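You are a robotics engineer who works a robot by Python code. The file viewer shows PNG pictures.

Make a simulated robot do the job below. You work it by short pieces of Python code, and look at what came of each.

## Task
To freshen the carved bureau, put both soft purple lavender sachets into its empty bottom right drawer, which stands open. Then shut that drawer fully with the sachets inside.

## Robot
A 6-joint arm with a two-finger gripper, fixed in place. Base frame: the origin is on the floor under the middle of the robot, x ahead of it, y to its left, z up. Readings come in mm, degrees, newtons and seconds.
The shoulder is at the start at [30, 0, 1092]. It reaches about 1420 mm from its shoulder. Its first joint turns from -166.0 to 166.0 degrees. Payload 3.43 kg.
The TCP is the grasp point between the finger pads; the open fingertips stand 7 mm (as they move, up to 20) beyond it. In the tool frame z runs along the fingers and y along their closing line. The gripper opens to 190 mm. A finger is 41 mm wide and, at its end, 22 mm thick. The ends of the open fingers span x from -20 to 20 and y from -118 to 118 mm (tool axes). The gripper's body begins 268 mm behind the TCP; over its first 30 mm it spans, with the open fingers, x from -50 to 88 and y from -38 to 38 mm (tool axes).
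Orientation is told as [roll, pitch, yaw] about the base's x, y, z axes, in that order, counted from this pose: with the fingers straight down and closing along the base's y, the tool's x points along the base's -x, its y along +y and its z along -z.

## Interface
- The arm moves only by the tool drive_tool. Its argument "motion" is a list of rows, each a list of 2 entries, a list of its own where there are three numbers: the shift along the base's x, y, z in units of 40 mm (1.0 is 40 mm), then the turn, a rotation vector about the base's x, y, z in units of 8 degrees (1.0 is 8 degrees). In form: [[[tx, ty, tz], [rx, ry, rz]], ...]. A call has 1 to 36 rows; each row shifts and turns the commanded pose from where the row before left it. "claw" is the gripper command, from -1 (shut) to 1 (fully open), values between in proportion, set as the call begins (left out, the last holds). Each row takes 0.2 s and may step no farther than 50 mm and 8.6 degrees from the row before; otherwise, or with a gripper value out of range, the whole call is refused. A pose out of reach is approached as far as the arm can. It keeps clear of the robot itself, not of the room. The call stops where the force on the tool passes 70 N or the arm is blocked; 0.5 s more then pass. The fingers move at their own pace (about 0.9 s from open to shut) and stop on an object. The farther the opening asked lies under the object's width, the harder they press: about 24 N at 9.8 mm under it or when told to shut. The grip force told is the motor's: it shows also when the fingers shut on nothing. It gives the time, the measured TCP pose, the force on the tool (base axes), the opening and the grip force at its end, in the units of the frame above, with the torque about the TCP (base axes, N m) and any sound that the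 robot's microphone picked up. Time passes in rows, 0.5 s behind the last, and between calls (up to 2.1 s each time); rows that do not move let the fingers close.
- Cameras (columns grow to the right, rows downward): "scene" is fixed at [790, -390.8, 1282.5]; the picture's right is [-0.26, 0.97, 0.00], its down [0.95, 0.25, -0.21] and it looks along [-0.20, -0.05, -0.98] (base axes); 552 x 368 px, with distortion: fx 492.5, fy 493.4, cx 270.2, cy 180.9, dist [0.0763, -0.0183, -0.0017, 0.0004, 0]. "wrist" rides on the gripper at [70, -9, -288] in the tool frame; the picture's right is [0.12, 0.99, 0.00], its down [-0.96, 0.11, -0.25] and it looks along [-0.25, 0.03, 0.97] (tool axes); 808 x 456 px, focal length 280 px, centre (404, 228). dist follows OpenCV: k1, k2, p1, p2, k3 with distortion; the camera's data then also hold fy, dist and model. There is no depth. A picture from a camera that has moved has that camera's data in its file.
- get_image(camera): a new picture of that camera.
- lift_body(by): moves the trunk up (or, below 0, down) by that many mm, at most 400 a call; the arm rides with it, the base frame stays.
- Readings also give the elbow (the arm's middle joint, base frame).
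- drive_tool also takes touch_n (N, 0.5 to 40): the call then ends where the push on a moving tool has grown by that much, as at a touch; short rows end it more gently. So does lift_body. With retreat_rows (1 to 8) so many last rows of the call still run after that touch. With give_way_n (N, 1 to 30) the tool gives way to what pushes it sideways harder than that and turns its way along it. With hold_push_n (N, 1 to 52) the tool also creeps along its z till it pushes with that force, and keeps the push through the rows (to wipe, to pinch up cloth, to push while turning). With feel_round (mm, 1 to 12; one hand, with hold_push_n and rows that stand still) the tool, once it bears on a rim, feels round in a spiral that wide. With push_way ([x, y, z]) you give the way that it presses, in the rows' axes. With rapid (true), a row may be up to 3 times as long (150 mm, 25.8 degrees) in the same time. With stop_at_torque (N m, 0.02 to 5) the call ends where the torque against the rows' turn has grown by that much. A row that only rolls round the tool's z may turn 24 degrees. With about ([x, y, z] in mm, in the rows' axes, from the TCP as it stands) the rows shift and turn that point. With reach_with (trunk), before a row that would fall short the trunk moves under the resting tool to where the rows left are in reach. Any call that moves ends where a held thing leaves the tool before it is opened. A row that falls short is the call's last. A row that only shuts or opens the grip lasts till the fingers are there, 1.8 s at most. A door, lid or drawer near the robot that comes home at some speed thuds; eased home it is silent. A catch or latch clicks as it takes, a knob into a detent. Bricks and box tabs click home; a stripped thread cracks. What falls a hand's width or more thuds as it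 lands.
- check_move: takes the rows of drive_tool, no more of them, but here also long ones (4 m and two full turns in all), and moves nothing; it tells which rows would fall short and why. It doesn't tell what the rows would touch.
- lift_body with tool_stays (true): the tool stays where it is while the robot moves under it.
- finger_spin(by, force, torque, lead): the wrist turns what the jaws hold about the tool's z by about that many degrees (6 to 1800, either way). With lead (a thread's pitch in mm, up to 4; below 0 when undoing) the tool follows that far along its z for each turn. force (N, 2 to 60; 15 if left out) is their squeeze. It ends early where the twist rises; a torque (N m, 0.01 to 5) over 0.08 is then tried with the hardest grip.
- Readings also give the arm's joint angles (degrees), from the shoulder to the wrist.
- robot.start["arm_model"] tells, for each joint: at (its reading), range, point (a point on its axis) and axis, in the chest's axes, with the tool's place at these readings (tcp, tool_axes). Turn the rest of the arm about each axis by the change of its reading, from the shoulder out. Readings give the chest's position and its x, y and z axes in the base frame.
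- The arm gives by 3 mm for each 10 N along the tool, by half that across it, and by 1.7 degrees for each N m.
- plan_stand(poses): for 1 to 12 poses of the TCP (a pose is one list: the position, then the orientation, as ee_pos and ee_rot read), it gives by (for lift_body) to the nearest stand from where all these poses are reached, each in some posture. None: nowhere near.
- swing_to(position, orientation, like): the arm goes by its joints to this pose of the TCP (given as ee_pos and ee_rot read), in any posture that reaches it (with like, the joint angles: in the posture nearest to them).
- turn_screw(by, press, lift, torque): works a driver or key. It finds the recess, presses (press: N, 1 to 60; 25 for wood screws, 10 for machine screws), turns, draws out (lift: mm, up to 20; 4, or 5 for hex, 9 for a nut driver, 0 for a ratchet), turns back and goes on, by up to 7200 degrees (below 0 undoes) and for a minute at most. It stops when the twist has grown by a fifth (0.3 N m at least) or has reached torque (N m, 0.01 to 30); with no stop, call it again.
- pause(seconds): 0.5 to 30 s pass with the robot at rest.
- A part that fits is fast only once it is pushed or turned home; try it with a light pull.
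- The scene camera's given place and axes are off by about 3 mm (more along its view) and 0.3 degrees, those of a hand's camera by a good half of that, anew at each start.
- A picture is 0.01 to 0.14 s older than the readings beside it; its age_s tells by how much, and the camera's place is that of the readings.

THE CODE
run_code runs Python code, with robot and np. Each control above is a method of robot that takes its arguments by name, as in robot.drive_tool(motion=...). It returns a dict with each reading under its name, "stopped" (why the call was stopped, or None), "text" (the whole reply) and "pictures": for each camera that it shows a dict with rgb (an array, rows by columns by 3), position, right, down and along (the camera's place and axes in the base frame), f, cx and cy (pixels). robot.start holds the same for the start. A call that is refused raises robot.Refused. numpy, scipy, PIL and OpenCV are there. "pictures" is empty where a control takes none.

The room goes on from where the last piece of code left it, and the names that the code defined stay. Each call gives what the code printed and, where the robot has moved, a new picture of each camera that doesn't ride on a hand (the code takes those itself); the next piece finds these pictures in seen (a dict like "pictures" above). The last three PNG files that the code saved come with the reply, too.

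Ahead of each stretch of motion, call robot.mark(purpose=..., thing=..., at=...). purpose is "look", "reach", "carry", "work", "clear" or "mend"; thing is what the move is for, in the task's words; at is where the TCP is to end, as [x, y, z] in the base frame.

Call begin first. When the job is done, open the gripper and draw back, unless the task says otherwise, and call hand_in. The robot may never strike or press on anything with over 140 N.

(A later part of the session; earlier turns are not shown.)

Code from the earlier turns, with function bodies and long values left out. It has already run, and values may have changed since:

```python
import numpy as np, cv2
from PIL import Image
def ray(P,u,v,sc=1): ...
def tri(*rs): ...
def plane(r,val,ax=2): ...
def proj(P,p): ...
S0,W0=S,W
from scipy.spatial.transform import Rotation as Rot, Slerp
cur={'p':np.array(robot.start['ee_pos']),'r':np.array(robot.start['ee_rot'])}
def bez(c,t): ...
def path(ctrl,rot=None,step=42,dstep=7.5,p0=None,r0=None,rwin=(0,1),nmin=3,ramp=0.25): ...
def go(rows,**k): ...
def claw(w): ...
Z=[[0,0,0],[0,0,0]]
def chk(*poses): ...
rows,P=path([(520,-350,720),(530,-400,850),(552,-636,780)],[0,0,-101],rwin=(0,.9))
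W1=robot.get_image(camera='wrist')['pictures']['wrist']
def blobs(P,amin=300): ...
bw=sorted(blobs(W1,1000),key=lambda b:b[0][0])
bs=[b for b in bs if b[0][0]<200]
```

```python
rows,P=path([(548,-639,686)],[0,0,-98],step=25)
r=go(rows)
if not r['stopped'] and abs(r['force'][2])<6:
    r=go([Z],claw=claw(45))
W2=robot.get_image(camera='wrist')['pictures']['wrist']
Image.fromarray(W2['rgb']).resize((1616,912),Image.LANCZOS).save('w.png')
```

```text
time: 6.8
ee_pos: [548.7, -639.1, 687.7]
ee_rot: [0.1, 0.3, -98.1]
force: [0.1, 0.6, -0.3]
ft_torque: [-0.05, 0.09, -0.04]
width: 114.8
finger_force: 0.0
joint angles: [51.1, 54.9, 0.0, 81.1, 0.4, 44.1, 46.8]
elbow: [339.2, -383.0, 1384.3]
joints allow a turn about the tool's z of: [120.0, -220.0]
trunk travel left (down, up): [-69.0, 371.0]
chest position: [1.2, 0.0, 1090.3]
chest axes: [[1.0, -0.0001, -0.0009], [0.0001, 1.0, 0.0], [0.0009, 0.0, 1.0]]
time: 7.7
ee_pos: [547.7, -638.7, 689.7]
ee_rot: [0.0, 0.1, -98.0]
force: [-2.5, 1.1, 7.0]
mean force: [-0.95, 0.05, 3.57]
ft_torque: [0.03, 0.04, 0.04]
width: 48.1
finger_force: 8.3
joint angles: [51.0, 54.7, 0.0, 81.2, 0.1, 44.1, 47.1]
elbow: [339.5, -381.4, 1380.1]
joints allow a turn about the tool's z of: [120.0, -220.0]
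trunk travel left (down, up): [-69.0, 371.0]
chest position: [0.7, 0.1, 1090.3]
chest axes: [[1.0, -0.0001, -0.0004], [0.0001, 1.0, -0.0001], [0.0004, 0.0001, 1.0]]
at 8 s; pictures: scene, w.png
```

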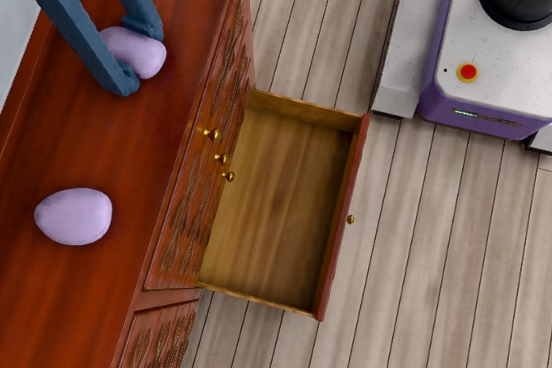

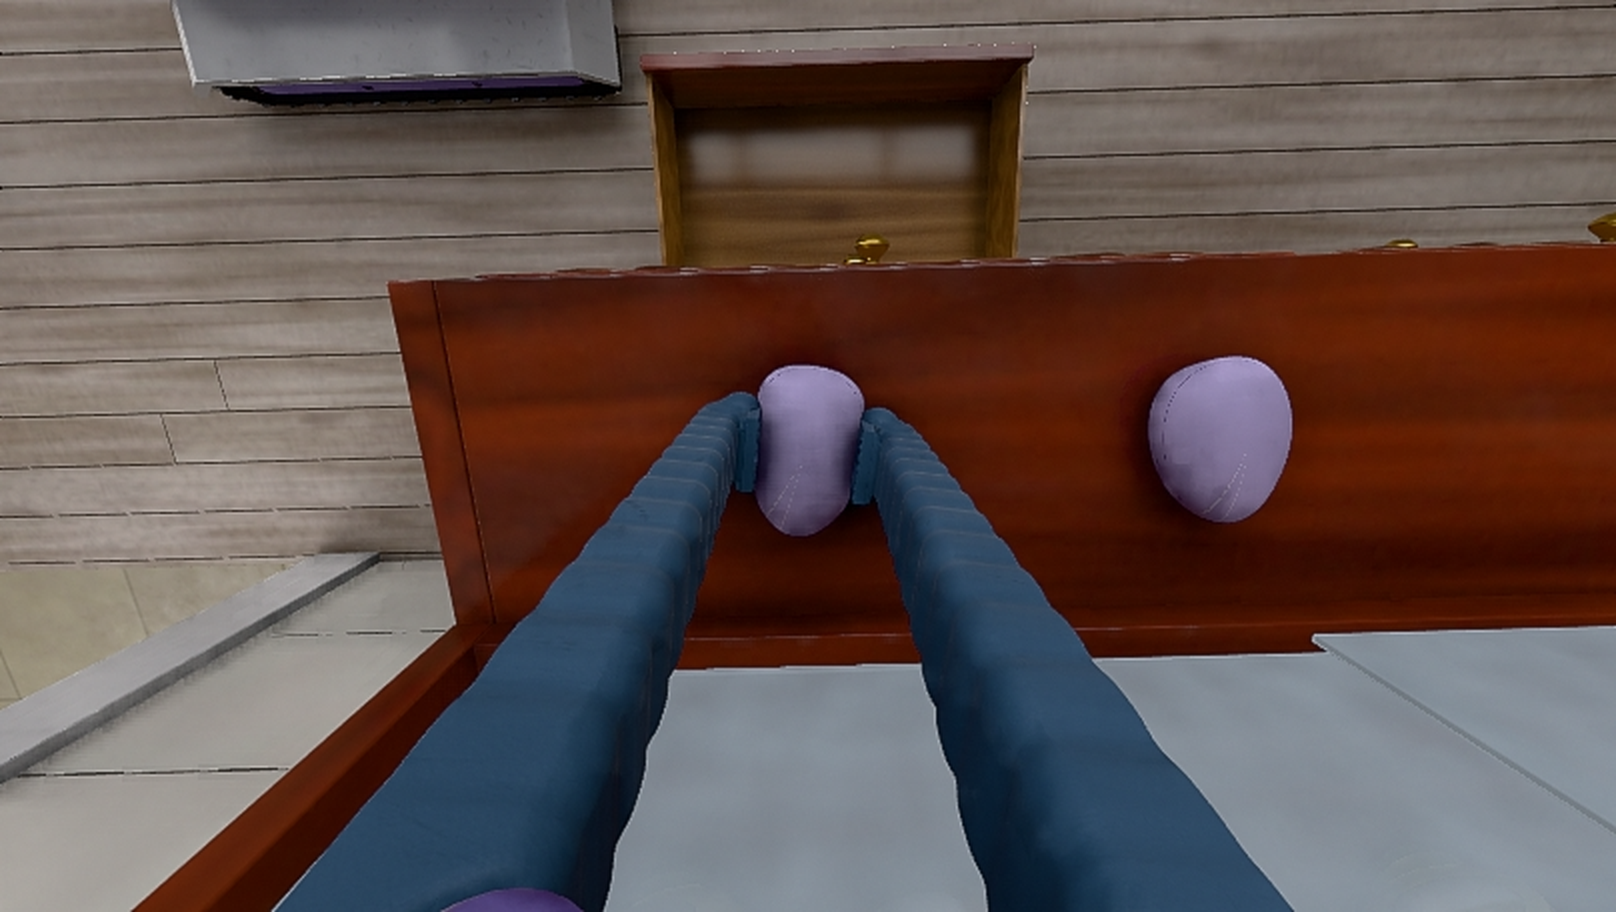

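```python
robot.mark(purpose='carry',thing='first lavender sachet',at=[495,-400,104])
rows,P=path([(548,-639,830),(510,-385,850),(495,-385,700),(495,-400,450),(495,-400,135)],[0,0,-90],step=46,ramp=0.2)
print(len(rows));print(P.round())
c=robot.check_move(motion=rows)['text'];print(c)
if 'every row' in c:
    r=go(rows)
    W3=robot.get_image(camera='wrist')['pictures']['wrist']
    Image.fromarray(W3['rgb']).resize((1616,912),Image.LANCZOS).save('w.png')
```

```text
24
[[ 548. -639.  690.]
 [ 548. -639.  694.]
 [ 547. -637.  708.]
 [ 546. -629.  731.]
 [ 543. -609.  757.]
 [ 537. -574.  778.]
 [ 529. -530.  784.]
 [ 521. -487.  771.]
 [ 514. -454.  741.]
 [ 509. -432.  702.]
 [ 505. -418.  660.]
 [ 502. -409.  615.]
 [ 500. -403.  570.]
 [ 498. -400.  525.]
 [ 497. -398.  480.]
 [ 496. -398.  434.]
 [ 496. -398.  389.]
 [ 495. -398.  344.]
 [ 495. -399.  298.]
 [ 495. -399.  253.]
 [ 495. -400.  211.]
 [ 495. -400.  178.]
 [ 495. -400.  154.]
 [ 495. -400.  140.]
 [ 495. -400.  135.]]
every row is in reach
time: 12.8
ee_pos: [496.4, -399.2, 131.8]
ee_rot: [-0.1, 0.2, -90.4]
force: [0.1, -0.3, 0.0]
ft_torque: [0.0, 0.01, -0.01]
width: 46.9
finger_force: 5.3
joint angles: [40.8, 96.9, 0.0, 81.8, 4.0, 1.5, 45.5]
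elbow: [454.1, -367.1, 976.0]
joints allow a turn about the tool's z of: [200.0, -340.0]
trunk travel left (down, up): [-69.0, 371.0]
chest position: [1.2, -0.2, 1090.2]
chest axes: [[1.0, 0.0, -0.0009], [0.0, 1.0, 0.0002], [0.0009, -0.0002, 1.0]]
at 13 s; pictures: scene, w.png
```

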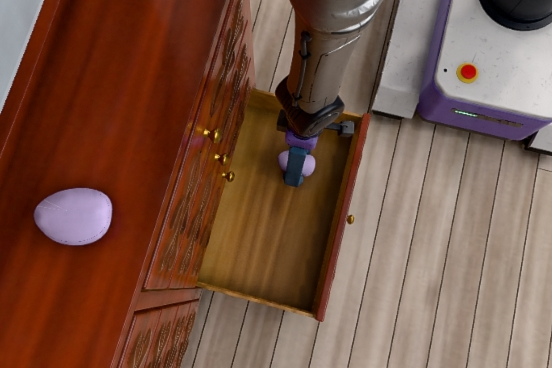

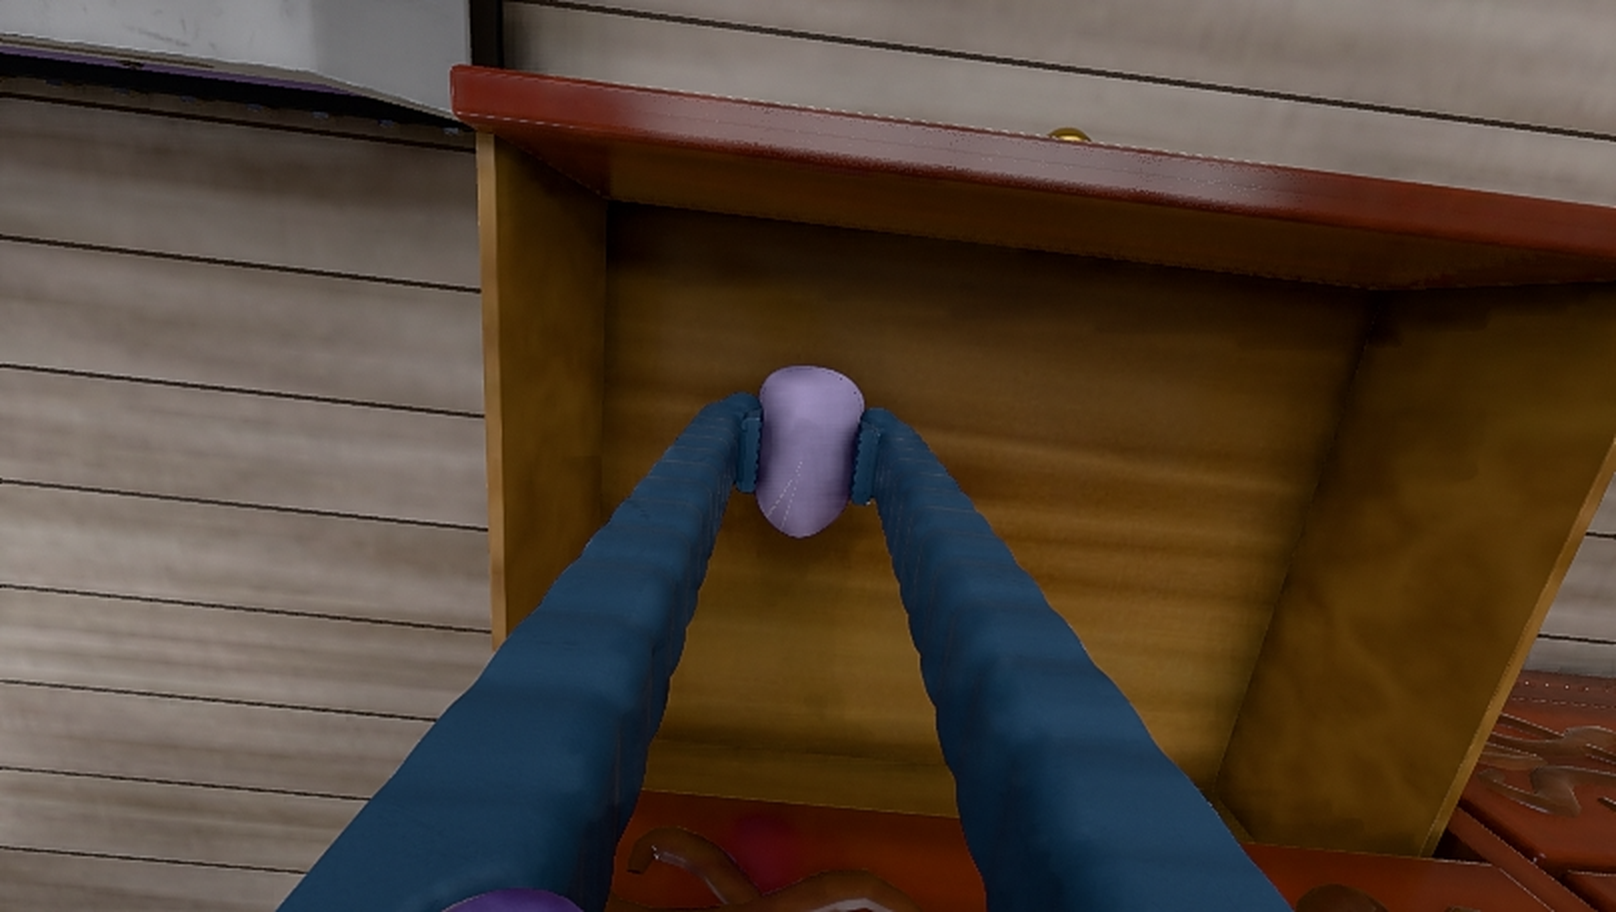

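```python
print(tri(ray(W3,1375,292,2),ray(S0,935,928,3),ray(W0,836,655,2)))
print(tri(ray(W3,608,201,2),ray(W0,893,237,2),ray(W1,677,137,2)))
rows=[[[0,0,-4.5/40],[0,0,0]]]*8
r=go(rows,touch_n=2)
```

```text
(array([ 817.7, -282.3,   78.7]), [1.1, 0.8, 0.8])
(array([ 369.7, -285.4,   87.6]), [2.4, 3.3, 2.5])
time: 14.8
ee_pos: [495.3, -400.7, 96.6]
ee_rot: [0.0, -0.4, -90.2]
force: [0.4, -0.5, 0.2]
ft_torque: [0.0, 0.06, -0.01]
width: 46.9
finger_force: 5.2
joint angles: [40.6, 100.7, 0.0, 77.3, -5.3, 1.9, 54.9]
elbow: [450.2, -360.8, 939.8]
joints allow a turn about the tool's z of: [140.0, -250.0]
trunk travel left (down, up): [-69.0, 371.0]
chest position: [1.1, -0.1, 1090.3]
chest axes: [[1.0, 0.0001, -0.0008], [-0.0001, 1.0, 0.0], [0.0008, 0.0, 1.0]]
at 15 s; pictures: scene
```

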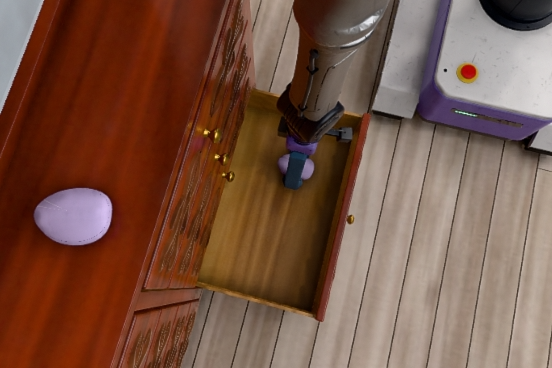

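```python
r=go([[[0,0,-3/40],[0,0,0]]]*4,touch_n=1.5)
```

```text
time: 15.7
ee_pos: [495.3, -400.6, 96.4]
ee_rot: [0.0, -0.4, -90.3]
force: [0.1, 0.6, 1.4]
ft_torque: [0.05, 0.02, 0.03]
width: 46.9
finger_force: 5.8
joint angles: [40.6, 100.7, 0.0, 77.3, -5.9, 1.8, 55.6]
elbow: [450.5, -359.3, 938.9]
joints allow a turn about the tool's z of: [140.0, -250.0]
trunk travel left (down, up): [-69.0, 371.0]
chest position: [1.1, -0.1, 1090.3]
chest axes: [[1.0, 0.0001, -0.0008], [-0.0001, 1.0, 0.0], [0.0008, 0.0, 1.0]]
stopped in row 2: the force on the tool changed by as much as was asked; the commanded pose now lies on the row's line, as far along as the tool got
at 16 s; pictures: scene
```

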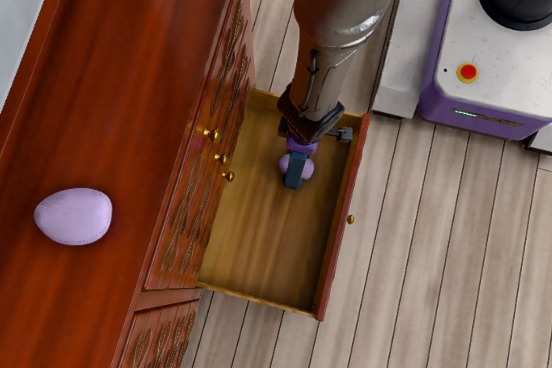

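```python
b2=[b for b in blobs(W2,1000) if b[0][0]>550][0]
p2,e=tri(ray(S0,*bs[1][0]),ray(W1,*bw[1][0]),ray(W2,*b2[0]));print(p2,e)
ctrl=[(495,-400,500),(495,-370,800),(600,-420,860),(768,-634,860),(770,-638,810),(770,-638,691)]
rows,P=path(ctrl,[0,0,-73],step=46,ramp=0.25,rwin=(0.3,0.85))
print(len(rows));print(P.round())
c=robot.check_move(motion=rows)['text'];print(c)
if 'every row' in c and np.linalg.norm(p2[:2]-[770,-638])<5:
    robot.mark(purpose='clear',thing='first lavender sachet',at=cur['p'].tolist())
    r=go([Z],claw=claw(112))
    robot.mark(purpose='reach',thing='second lavender sachet',at=[770,-638,691])
    rows,P=path(ctrl,[0,0,-73],step=46,ramp=0.25,rwin=(0.3,0.85))
    r=go(rows)
    W4=robot.get_image(camera='wrist')['pictures']['wrist']
    Image.fromarray(W4['rgb']).resize((1616,912),Image.LANCZOS).save('w.png')
```

```text
[ 770.2 -637.6  685.2] [2.8, 1.1, 2.1]
31
[[ 495. -401.   96.]
 [ 495. -401.   99.]
 [ 495. -401.  108.]
 [ 495. -401.  123.]
 [ 495. -400.  143.]
 [ 495. -400.  169.]
 [ 495. -400.  201.]
 [ 496. -399.  239.]
 [ 496. -399.  283.]
 [ 497. -398.  328.]
 [ 499. -397.  373.]
 [ 501. -397.  418.]
 [ 504. -397.  463.]
 [ 509. -399.  508.]
 [ 515. -401.  553.]
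 [ 523. -405.  597.]
 [ 534. -411.  641.]
 [ 547. -419.  683.]
 [ 565. -432.  722.]
 [ 587. -450.  757.]
 [ 614. -473.  786.]
 [ 643. -500.  807.]
 [ 674. -531.  818.]
 [ 705. -563.  820.]
 [ 734. -595.  810.]
 [ 754. -618.  790.]
 [ 765. -631.  763.]
 [ 769. -636.  738.]
 [ 770. -638.  717.]
 [ 770. -638.  703.]
 [ 770. -638.  694.]
 [ 770. -638.  691.]]
every row is in reach
time: 16.4
ee_pos: [496.5, -398.9, 95.9]
ee_rot: [-0.2, -0.3, -90.4]
force: [1.3, 0.1, 0.3]
mean force: [0.04, -0.34, 0.5]
ft_torque: [0.02, -0.01, -0.02]
width: 112.1
finger_force: 0.0
joint angles: [40.5, 100.7, 0.0, 77.0, -5.9, 2.2, 55.8]
elbow: [450.2, -357.4, 941.2]
joints allow a turn about the tool's z of: [140.0, -250.0]
trunk travel left (down, up): [-69.0, 371.0]
chest position: [1.1, -0.2, 1090.3]
chest axes: [[1.0, 0.0001, -0.0008], [-0.0001, 1.0, 0.0001], [0.0008, -0.0001, 1.0]]
time: 23.0
ee_pos: [769.0, -640.6, 690.7]
ee_rot: [0.1, 0.4, -72.9]
force: [0.0, 0.1, 0.6]
ft_torque: [-0.01, -0.06, 0.0]
width: 112.1
finger_force: 0.1
joint angles: [41.0, 73.2, 0.0, 36.8, 0.3, 70.1, 31.7]
elbow: [450.1, -368.3, 1214.8]
joints allow a turn about the tool's z of: [140.0, -200.0]
trunk travel left (down, up): [-69.0, 371.0]
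chest position: [1.2, -0.1, 1090.3]
chest axes: [[1.0, 0.0, -0.0009], [0.0, 1.0, 0.0001], [0.0009, -0.0001, 1.0]]
at 23 s; pictures: scene, w.png
```

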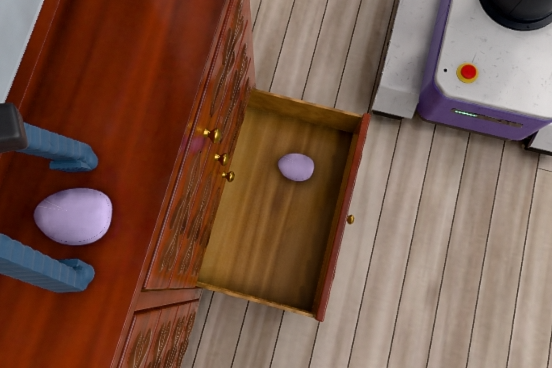

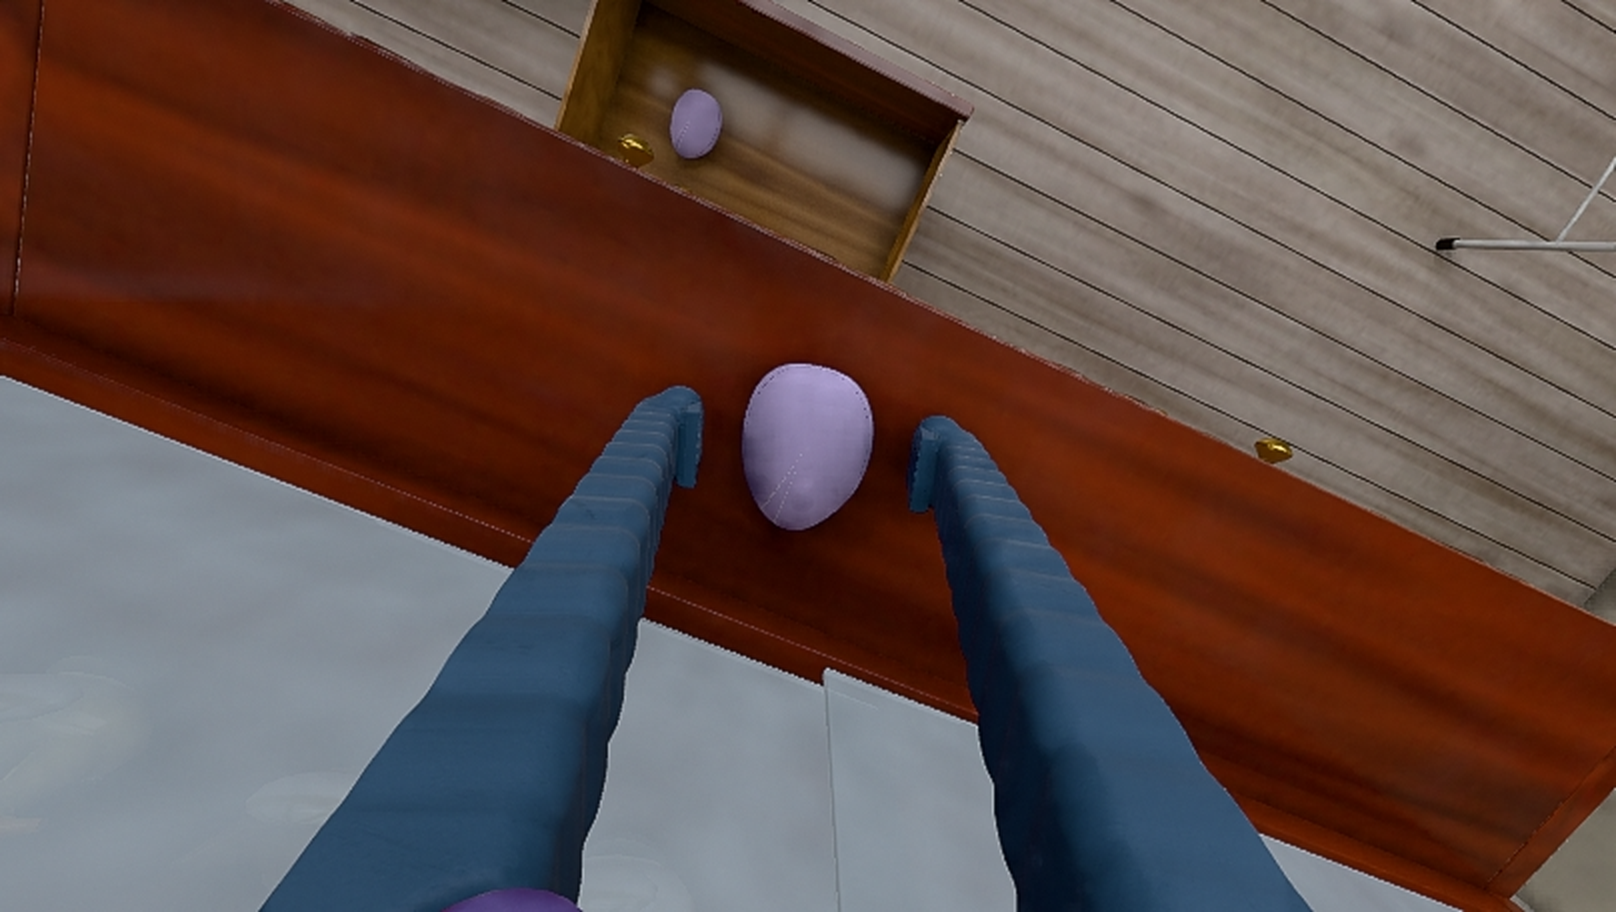

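```python
r=go([Z],claw=claw(44))
if r['finger_force']>3 and r['width']>44.5:
    robot.mark(purpose='carry',thing='second lavender sachet',at=[640,-400,97])
    rows,P=path([(765,-636,830),(640,-385,850),(635,-380,700),(640,-395,450),(640,-400,110)],[0,0,-90],step=46,ramp=0.25)
    print(len(rows));print(P.round())
    c=robot.check_move(motion=rows)['text'];print(c)
    if 'every row' in c:
        r=go(rows)
        if not r['stopped']:
            r=go([[[0,0,-3.5/40],[0,0,0]]]*6,touch_n=1.5)
W5=robot.get_image(camera='wrist')['pictures']['wrist']
Image.fromarray(W5['rgb']).resize((1616,912),Image.LANCZOS).save('w.png')
```

```text
time: 24.0
ee_pos: [770.0, -639.2, 690.8]
ee_rot: [0.0, 0.4, -72.9]
force: [0.5, 0.0, 0.0]
mean force: [0.03, 0.03, 0.14]
ft_torque: [0.0, -0.01, 0.0]
width: 46.9
finger_force: 6.8
joint angles: [41.0, 73.4, 0.0, 36.4, 0.2, 70.4, 31.8]
elbow: [451.9, -367.9, 1212.4]
joints allow a turn about the tool's z of: [140.0, -200.0]
trunk travel left (down, up): [-69.0, 371.0]
chest position: [1.2, -0.1, 1090.3]
chest axes: [[1.0, 0.0, -0.0009], [0.0, 1.0, 0.0001], [0.0009, -0.0001, 1.0]]
27
[[ 770. -639.  691.]
 [ 770. -639.  694.]
 [ 769. -638.  704.]
 [ 767. -634.  720.]
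 [ 761. -623.  740.]
 [ 751. -604.  761.]
 [ 736. -575.  778.]
 [ 716. -537.  785.]
 [ 696. -498.  777.]
 [ 678. -463.  754.]
 [ 665. -438.  719.]
 [ 655. -420.  678.]
 [ 649. -409.  635.]
 [ 645. -402.  591.]
 [ 643. -398.  546.]
 [ 641. -396.  500.]
 [ 640. -395.  455.]
 [ 640. -395.  410.]
 [ 640. -395.  365.]
 [ 640. -396.  319.]
 [ 640. -397.  274.]
 [ 640. -398.  231.]
 [ 640. -399.  194.]
 [ 640. -399.  164.]
 [ 640. -400.  140.]
 [ 640. -400.  123.]
 [ 640. -400.  113.]
 [ 640. -400.  110.]]
every row is in reach
time: 29.9
ee_pos: [639.3, -401.0, 110.6]
ee_rot: [0.3, -0.1, -89.6]
force: [-0.7, -0.2, 0.3]
ft_torque: [-0.07, -0.06, -0.02]
width: 46.4
finger_force: 5.5
joint angles: [33.3, 103.0, 0.0, 58.2, -0.1, 18.5, 56.3]
elbow: [486.0, -297.9, 920.1]
joints allow a turn about the tool's z of: [110.0, -230.0]
trunk travel left (down, up): [-69.0, 371.0]
chest position: [1.3, -0.1, 1090.3]
chest axes: [[1.0, 0.0, -0.001], [0.0, 1.0, 0.0], [0.001, 0.0, 1.0]]
time: 31.5
ee_pos: [639.8, -400.7, 97.3]
ee_rot: [0.3, -0.2, -89.6]
force: [0.1, 0.1, 0.8]
ft_torque: [-0.01, -0.03, 0.03]
width: 46.4
finger_force: 5.6
joint angles: [33.2, 104.6, 0.0, 55.9, -0.2, 19.0, 56.4]
elbow: [479.6, -297.2, 906.7]
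joints allow a turn about the tool's z of: [110.0, -230.0]
trunk travel left (down, up): [-69.0, 371.0]
chest position: [1.3, -0.1, 1090.2]
chest axes: [[1.0, 0.0, -0.001], [0.0, 1.0, 0.0], [0.001, 0.0, 1.0]]
stopped in row 6: the force on the tool changed by as much as was asked; the commanded pose now lies on the row's line, as far along as the tool got
at 32 s; pictures: scene, w.png
```

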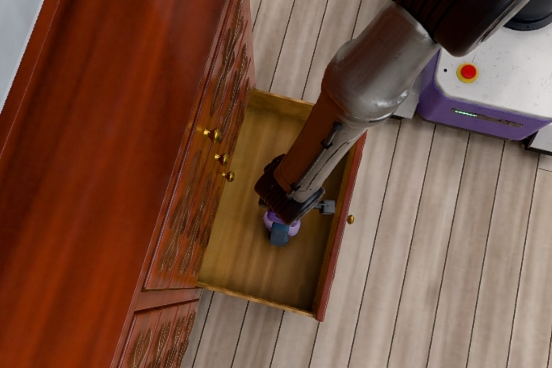

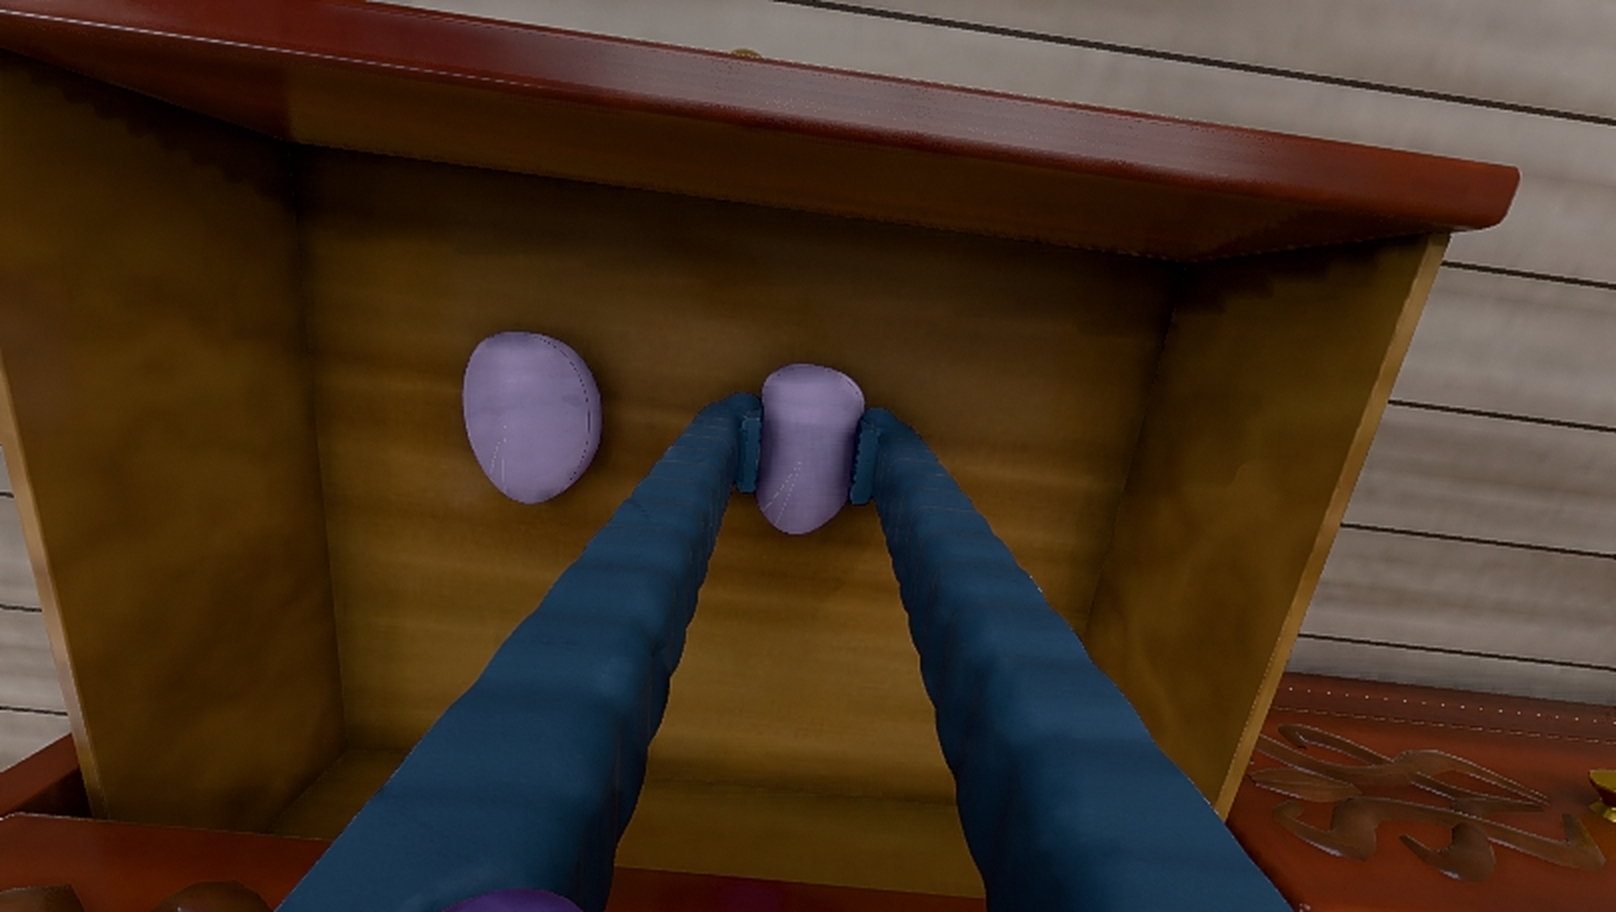

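```python
from scipy.optimize import least_squares
AM=robot.start['arm_model']
def fk(q):
    T=np.eye(4)
    for i in range(7):
        if i==2: continue
        R=Rot.from_rotvec(np.array(AM['axis'][i])*(q[i]-AM['at'][i]),degrees=True).as_matrix();p=np.array(AM['point'][i])
        M=np.eye(4);M[:3,:3]=R;M[:3,3]=p-R@p;T=T@M
    return T[:3,:3]@AM['tcp']+T[:3,3]+[1.3,0,1089],T[:3,:3]
def joints(rows,q,p,r):
    q=np.array(q,float);p=np.array(p,float);R=Rot.from_euler('xyz',r,degrees=True);out=[]
    for t,w in rows:
        for k in range(3):
            p=p+np.array(t)*40/3;R=Rot.from_rotvec(np.array(w)*8/3,degrees=True)*R
            def f(x):
                a,b=fk(x);return np.r_[a-p,5*(Rot.from_matrix(b)*R.inv()).as_rotvec(degrees=True),0.01*(x-q)]
            q=least_squares(f,q).x
        out.append(np.r_[p,q])
    return np.array(out)
np.set_printoptions(suppress=True,linewidth=150)
print(tri(ray(W5,1518,168,2),ray(S0,970,964,3),ray(W0,859,749,2)))
print(tri(ray(W3,452,67,2),ray(W0,948,205,2),ray(W1,645,96,2)))
print('upper drawer lower edge',plane(ray(W5,100,820,2),210),plane(ray(W5,800,882,2),210))
rp=[-8,-28,-86]
print(Rot.from_euler('xyz',rp,degrees=True).as_matrix().round(2))
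for rp in ([-8,-28,-94],[8,-28,-86],[0,-28,-75]):
    ra,Pa=path([(640,-400,330),(610,-300,330),(597,-190,320),(597,-200,200),(597,-228,180)],rp,step=40,rwin=(0.12,0.85))
    rb,Pb=path([(597,-530,180)],rp,p0=Pa[-1],r0=rp,step=40)
    print(rp,robot.check_move(motion=ra+rb)['text'])
    print(Rot.from_euler('xyz',rp,degrees=True).as_matrix().round(2))
    print(joints(ra+rb,r['joint angles'],cur['p'],cur['r']).round())
```

```text
(array([ 831.3, -264.2,  205.8]), [1.8, 1.0, 0.9])
(array([ 356.2, -264.4,  201.7]), [1.2, 3.2, 3.7])
upper drawer lower edge [ 385.1 -552.2  210. ] [ 656.3 -549.4  210. ]
[[ 0.06  0.99  0.11]
 [-0.88  0.    0.47]
 [ 0.47 -0.12  0.87]]
[-8, -28, -94] every row is in reach
[[-0.06  0.98  0.17]
 [-0.88 -0.13  0.45]
 [ 0.47 -0.12  0.87]]
[[ 640. -401.  102.   33.  104.    0.   57.   -0.   19.   56.]
 [ 640. -400.  117.   33.  102.    0.   59.   -0.   18.   57.]
 [ 639. -399.  142.   33.   99.    0.   64.   -0.   17.   57.]
 [ 638. -394.  177.   31.   95.    0.   70.  -12.   14.   70.]
 [ 636. -385.  214.   29.   91.    0.   77.  -30.   13.   92.]
 [ 632. -370.  248.   26.   87.    0.   82.  -49.   13.  114.]
 [ 626. -347.  277.   22.   85.    0.   88.  -63.   15.  133.]
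 [ 619. -315.  295.   18.   83.    0.   91.  -71.   18.  146.]
 [ 612. -279.  298.   13.   83.    0.   93.  -74.   21.  154.]
 [ 605. -245.  284.    8.   86.    0.   92.  -72.   25.  159.]
 [ 600. -221.  255.    4.   90.    0.   87.  -68.   29.  159.]
 [ 598. -213.  221.    2.   94.    0.   83.  -66.   30.  159.]
 [ 597. -217.  197.    3.   96.    0.   80.  -65.   31.  158.]
 [ 597. -224.  183.    3.   98.    0.   78.  -65.   31.  157.]
 [ 597. -228.  180.    4.   98.    0.   77.  -65.   31.  157.]
 [ 597. -236.  180.    4.   98.    0.   77.  -66.   31.  156.]
 [ 597. -260.  180.    6.   98.    0.   77.  -67.   31.  156.]
 [ 597. -300.  180.   10.   98.    0.   76.  -69.   31.  154.]
 [ 597. -339.  180.   13.   98.    0.   75.  -71.   31.  152.]
 [ 597. -379.  180.   17.   99.    0.   73.  -71.   31.  149.]
 [ 597. -419.  180.   20.   99.    0.   71.  -71.   31.  145.]
 [ 597. -458.  180.   23.   99.    0.   68.  -71.   31.  141.]
 [ 597. -498.  180.   26.  100.    0.   65.  -69.   31.  135.]
 [ 597. -522.  180.   28.  101.    0.   63.  -68.   31.  132.]
 [ 597. -530.  180.   28.  101.    0.   62.  -67.   31.  131.]]
[8, -28, -86] would fall short: row 7, 8, 9, 10, 11 (row 7: joint 6 at its end (1 is at the shoulder); short by 25.0 mm and 3.0 degrees; another posture of the arm reaches the last pose; with reach_with the robot looks for a place from which the rows are in reach)
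[[ 0.06  0.98 -0.17]
 [-0.88  0.13  0.45]
 [ 0.47  0.12  0.87]]
[[ 640. -401.  102.   33.  104.    0.   57.   -0.   19.   56.]
 [ 640. -400.  117.   33.  102.    0.   59.   -0.   18.   57.]
 [ 639. -399.  142.   33.   99.    0.   64.   -0.   17.   57.]
 [ 638. -394.  177.   32.   95.    0.   72.  -10.   11.   67.]
 [ 636. -385.  214.   30.   90.   -0.   81.  -48.    6.  106.]
 [ 632. -370.  248.   28.   86.   -0.   89. -112.    7.  172.]
 [ 626. -347.  277.   24.   84.   -0.   96. -133.   13.  196.]
 [ 619. -315.  295.   20.   82.   -0.  102. -139.   20.  206.]
 [ 612. -279.  298.   15.   83.   -0.  106. -140.   27.  212.]
 [ 605. -245.  284.   10.   85.   -0.  107. -138.   32.  216.]
 [ 600. -221.  255.    5.   90.   -0.  105. -135.   36.  218.]
 [ 598. -213.  221.    3.   94.   -0.  102. -133.   38.  218.]
 [ 597. -217.  197.    3.   96.   -0.   99. -133.   37.  217.]
 [ 597. -224.  183.    4.   97.   -0.   97. -133.   37.  217.]
 [ 597. -228.  180.    5.   98.   -0.   97. -133.   37.  216.]
 [ 597. -236.  180.    5.   98.   -0.   97. -134.   37.  216.]
 [ 597. -260.  180.    8.   98.   -0.   96. -136.   38.  215.]
 [ 597. -300.  180.   13.   98.   -0.   95. -138.   38.  212.]
 [ 597. -339.  180.   17.   97.   -0.   94. -140.   37.  210.]
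 [ 597. -379.  180.   21.   97.   -0.   93. -142.   36.  207.]
 [ 597. -419.  180.   25.   97.   -0.   91. -144.   35.  204.]
 [ 597. -458.  180.   29.   97.   -0.   88. -145.   33.  201.]
 [ 597. -498.  180.   32.   97.   -0.   86. -145.   31.  198.]
 [ 597. -522.  180.   34.   97.   -0.   84. -146.   30.  196.]
 [ 597. -530.  180.   35.   97.   -0.   83. -146.   29.  195.]]
[0, -28, -75] would fall short: row 8, 9, 10, 11 (row 8: joint 6 at its end (1 is at the shoulder); short by 26.0 mm and 3.0 degrees; another posture of the arm reaches the last pose; with reach_with the robot looks for a place from which the rows are in reach)
[[ 0.23  0.97 -0.12]
 [-0.85  0.26  0.45]
 [ 0.47  0.    0.88]]
[[ 640. -401.  102.   33.  104.    0.   57.   -0.   19.   56.]
 [ 640. -400.  117.   33.  102.    0.   59.   -0.   18.   57.]
 [ 639. -399.  142.   33.   99.    0.   64.   -0.   17.   57.]
 [ 638. -394.  177.   32.   95.    0.   72.  -10.   12.   67.]
 [ 636. -385.  214.   30.   90.    0.   80.  -41.    7.   97.]
 [ 632. -370.  248.   27.   87.    0.   88.  -91.    8.  149.]
 [ 626. -347.  277.   24.   84.    0.   94. -118.   12.  177.]
 [ 619. -315.  295.   20.   82.    0.  100. -128.   18.  190.]
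 [ 612. -279.  298.   14.   83.    0.  104. -131.   24.  197.]
 [ 605. -245.  284.    9.   85.    0.  105. -130.   29.  201.]
 [ 600. -221.  255.    5.   89.   -0.  103. -128.   33.  202.]
 [ 598. -213.  221.    3.   93.   -0.  100. -127.   34.  202.]
 [ 597. -217.  197.    3.   95.   -0.   97. -126.   34.  201.]
 [ 597. -224.  183.    4.   97.   -0.   95. -127.   34.  200.]
 [ 597. -228.  180.    4.   97.   -0.   95. -127.   34.  200.]
 [ 597. -236.  180.    5.   97.   -0.   95. -127.   34.  200.]
 [ 597. -260.  180.    8.   97.   -0.   94. -129.   34.  199.]
 [ 597. -300.  180.   12.   97.    0.   93. -131.   34.  197.]
 [ 597. -339.  180.   16.   97.    0.   92. -133.   34.  194.]
 [ 597. -379.  180.   20.   97.   -0.   91. -135.   33.  191.]
 [ 597. -419.  180.   24.   97.    0.   89. -136.   32.  188.]
 [ 597. -458.  180.   28.   97.   -0.   86. -137.   30.  185.]
 [ 597. -498.  180.   31.   97.   -0.   84. -137.   28.  181.]
 [ 597. -522.  180.   33.   97.   -0.   82. -136.   27.  178.]
 [ 597. -530.  180.   34.   97.   -0.   81. -136.   27.  177.]]
at 32 s; pictures: scene
```

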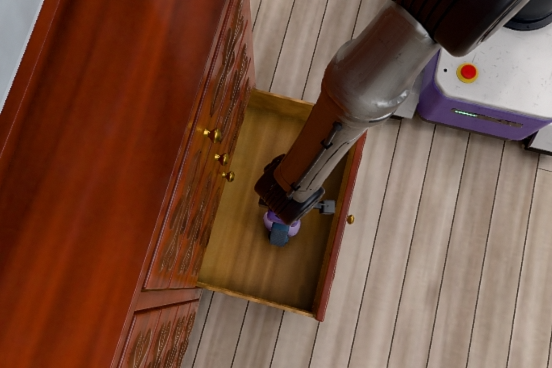

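```python
rp=[-8,-28,-94]
robot.mark(purpose='clear',thing='second lavender sachet',at=[638,-395,185])
r=go([Z],claw=claw(105))
rows,P=path([(640,-400,150),(638,-395,185)],step=40)
r=go(rows)
robot.mark(purpose='reach',thing='bottom right drawer front',at=[597,-228,182])
rows,P=path([(632,-380,300),(597,-190,330),(597,-200,200),(597,-228,182)],rp,step=36,rwin=(0,0.9))
print(P.round())
c=robot.check_move(motion=rows)['text'];print(c)
if 'every row' in c:
    r=go(rows,claw=-1)
W6=robot.get_image(camera='wrist')['pictures']['wrist']
Image.fromarray(W6['rgb']).resize((1616,912),Image.LANCZOS).save('w.png')
```

```text
time: 32.3
ee_pos: [640.0, -400.7, 97.0]
ee_rot: [0.3, -0.1, -89.6]
force: [0.4, 0.3, -0.3]
mean force: [-0.04, 0.07, 0.27]
ft_torque: [-0.02, 0.0, -0.02]
width: 104.9
finger_force: 0.1
joint angles: [33.2, 104.7, 0.0, 55.7, -0.3, 19.3, 56.6]
elbow: [482.2, -296.7, 903.7]
joints allow a turn about the tool's z of: [110.0, -230.0]
trunk travel left (down, up): [-69.0, 371.0]
chest position: [1.2, -0.1, 1090.3]
chest axes: [[1.0, 0.0, -0.001], [0.0, 1.0, 0.0001], [0.001, -0.0001, 1.0]]
time: 33.4
ee_pos: [636.7, -394.2, 185.5]
ee_rot: [0.5, -0.4, -89.6]
force: [1.1, 0.1, 0.1]
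ft_torque: [0.0, 0.05, 0.0]
width: 104.9
finger_force: 0.0
joint angles: [32.9, 94.0, 0.0, 71.2, -0.5, 14.2, 57.1]
elbow: [507.3, -304.2, 1006.8]
joints allow a turn about the tool's z of: [110.0, -230.0]
trunk travel left (down, up): [-69.0, 371.0]
chest position: [1.5, -0.2, 1090.2]
chest axes: [[1.0, 0.0, -0.0012], [0.0, 1.0, 0.0002], [0.0012, -0.0002, 1.0]]
[[ 637. -394.  186.]
 [ 636. -393.  191.]
 [ 635. -389.  207.]
 [ 632. -376.  231.]
 [ 628. -353.  254.]
 [ 622. -324.  270.]
 [ 616. -292.  277.]
 [ 609. -260.  273.]
 [ 603. -232.  257.]
 [ 599. -216.  228.]
 [ 597. -217.  201.]
 [ 597. -224.  186.]
 [ 597. -228.  182.]]
every row is in reach
time: 36.4
ee_pos: [596.8, -229.8, 180.2]
ee_rot: [-8.3, -27.8, -94.1]
force: [0.0, -0.2, 0.4]
ft_torque: [-0.01, 0.01, 0.0]
width: 0.0
finger_force: 20.6
joint angles: [3.7, 97.7, 0.0, 77.3, -64.3, 30.8, 155.6]
elbow: [587.7, -36.6, 970.7]
joints allow a turn about the tool's z of: [10.0, -330.0]
trunk travel left (down, up): [-69.0, 371.0]
chest position: [1.4, -0.1, 1090.3]
chest axes: [[1.0, 0.0, -0.0011], [0.0, 1.0, 0.0001], [0.0011, -0.0001, 1.0]]
at 36 s; pictures: scene, w.png
```

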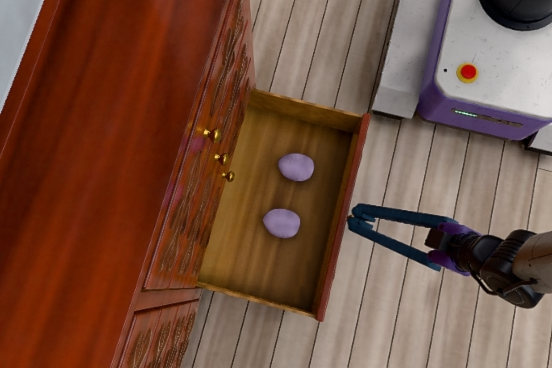

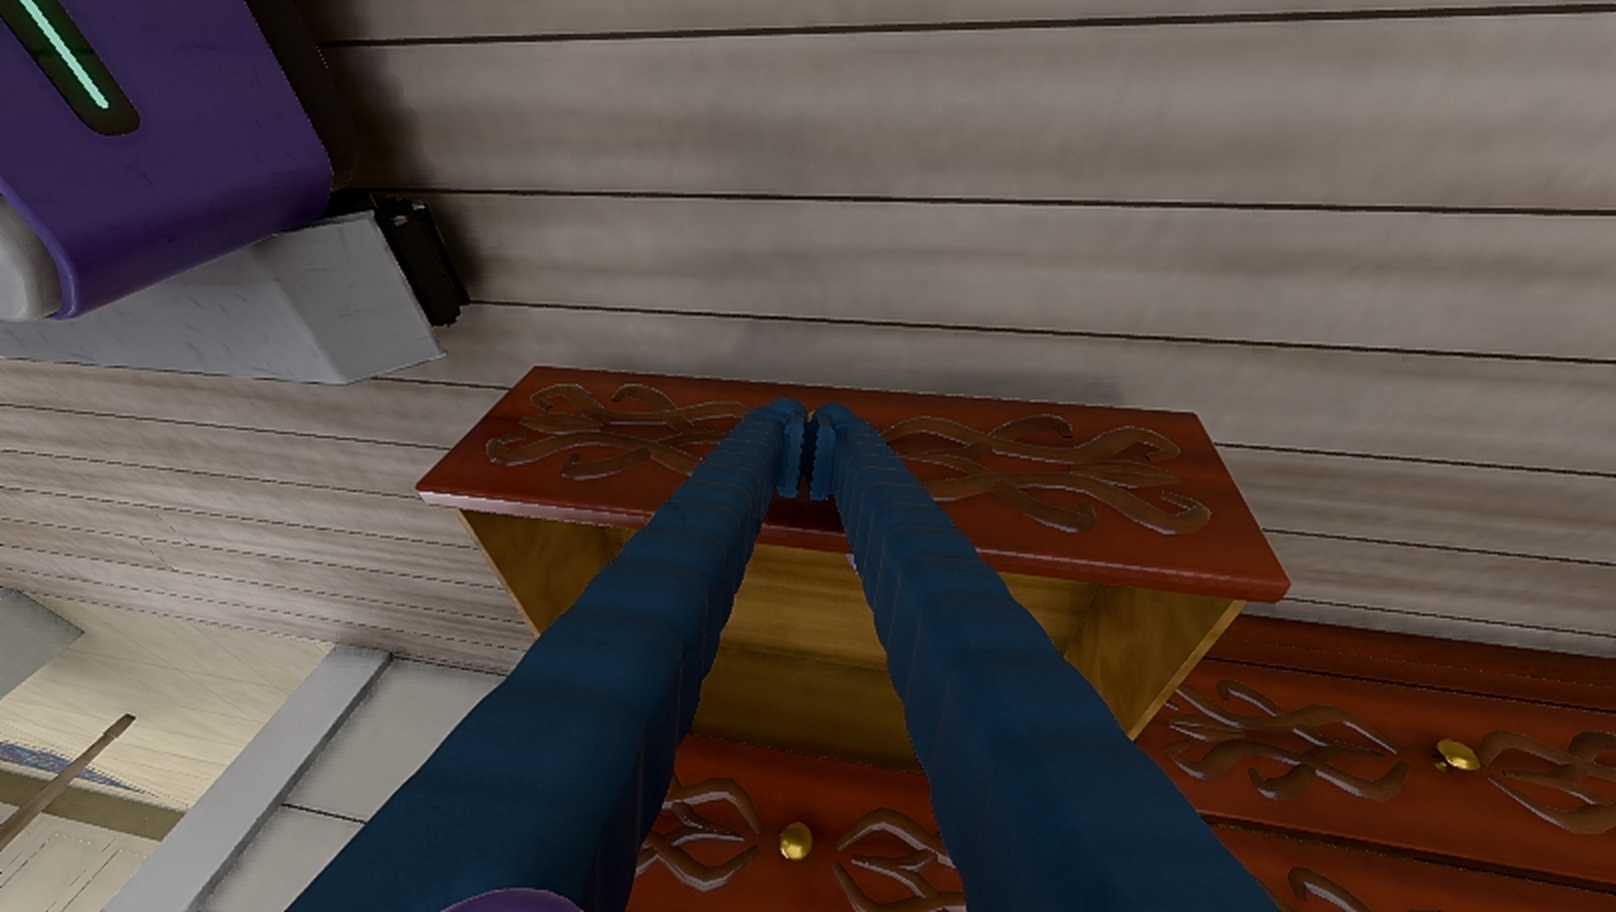

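```python
robot.mark(purpose='work',thing='bottom right drawer',at=[597,-525,181])
st=[4,7,10,15,20]+[24]*7+[20,14,9,5]
print(sum(st))
r=go([[[0,-d/40,0],[0,0,0]] for d in st])
if not r['stopped'] and abs(r['force'][1])<30:
    r=go([[[0,-4/40,0],[0,0,0]]]*11,touch_n=18)
W7=robot.get_image(camera='wrist')['pictures']['wrist']
Image.fromarray(W7['rgb']).resize((1616,912),Image.LANCZOS).save('w.png')
```

```text
272
time: 39.8
ee_pos: [597.7, -499.6, 182.1]
ee_rot: [-8.2, -27.7, -94.1]
force: [0.5, 1.9, -0.8]
ft_torque: [0.0, 0.02, -0.01]
width: 0.0
finger_force: 20.5
joint angles: [26.1, 99.9, 0.0, 64.5, -67.7, 31.2, 133.8]
elbow: [528.7, -243.7, 950.4]
joints allow a turn about the tool's z of: [40.0, -300.0]
trunk travel left (down, up): [-69.0, 371.0]
chest position: [1.3, -0.2, 1090.3]
chest axes: [[1.0, 0.0, -0.001], [0.0, 1.0, 0.0002], [0.001, -0.0002, 1.0]]
time: 41.7
ee_pos: [598.5, -514.7, 180.8]
ee_rot: [-8.0, -27.8, -93.9]
force: [1.1, 3.3, -0.1]
ft_torque: [-0.01, -0.01, 0.06]
width: 0.0
finger_force: 21.2
joint angles: [27.1, 100.2, 0.0, 63.3, -67.7, 31.2, 132.2]
elbow: [522.1, -252.7, 947.5]
joints allow a turn about the tool's z of: [40.0, -300.0]
trunk travel left (down, up): [-69.0, 371.0]
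chest position: [1.3, 0.0, 1090.3]
chest axes: [[1.0, 0.0, -0.001], [0.0, 1.0, 0.0], [0.001, 0.0, 1.0]]
heard: thud
stopped in row 7: the force on the tool changed by as much as was asked; the commanded pose now lies on the row's line, as far along as the tool got
at 42 s; pictures: scene, w.png
```

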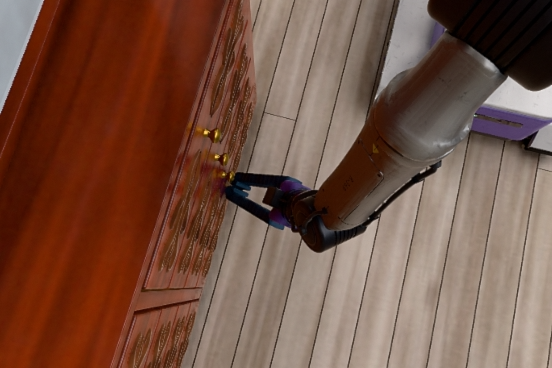

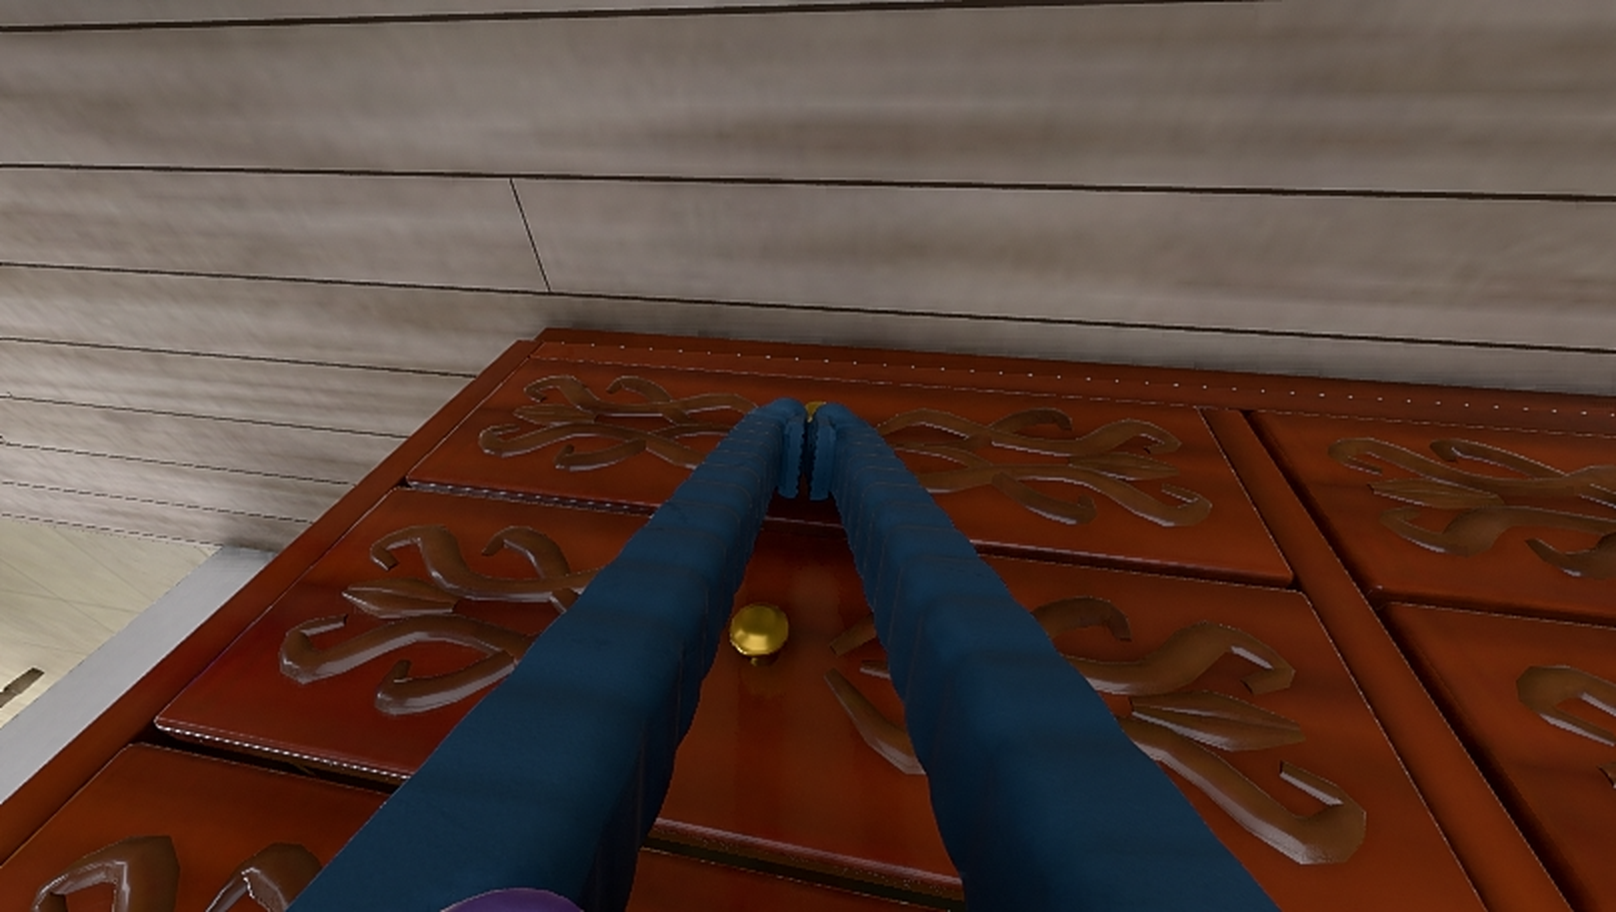

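```python
print('open  ',plane(ray(W6,1291,583,2),831.5,0),plane(ray(W6,1196,413,2),831.5,0),plane(ray(W6,416,487,2),358,0))
print('bottom',plane(ray(W7,1293,581,2),831.5,0),plane(ray(W7,1198,407,2),831.5,0),plane(ray(W7,406,480,2),358,0))
print('above ',plane(ray(W7,1302,590,2),831.5,0),plane(ray(W7,1485,908,2),831.5,0),plane(ray(W7,395,488,2),358,0),plane(ray(W7,155,720,2),358,0))
a=np.clip(W7['rgb'].astype(float)*2,0,255).astype('uint8')
Image.fromarray(np.hstack([a[160:330,130:290],a[185:355,570:730]])).resize((1600,850),Image.LANCZOS).save('w.png')
```

```text
open   [ 831.5 -261.2  206.3] [ 831.5 -262.    71.6] [ 358.  -268.6  205.7]
bottom [ 831.5 -543.4  206.3] [ 831.5 -541.5   70.6] [ 358.  -546.   207.8]
above  [ 831.5 -541.4  212.9] [ 831.5 -540.6  329.3] [ 358.  -544.8  216. ] [ 358.  -545.7  351.4]
at 42 s; pictures: w.png
```

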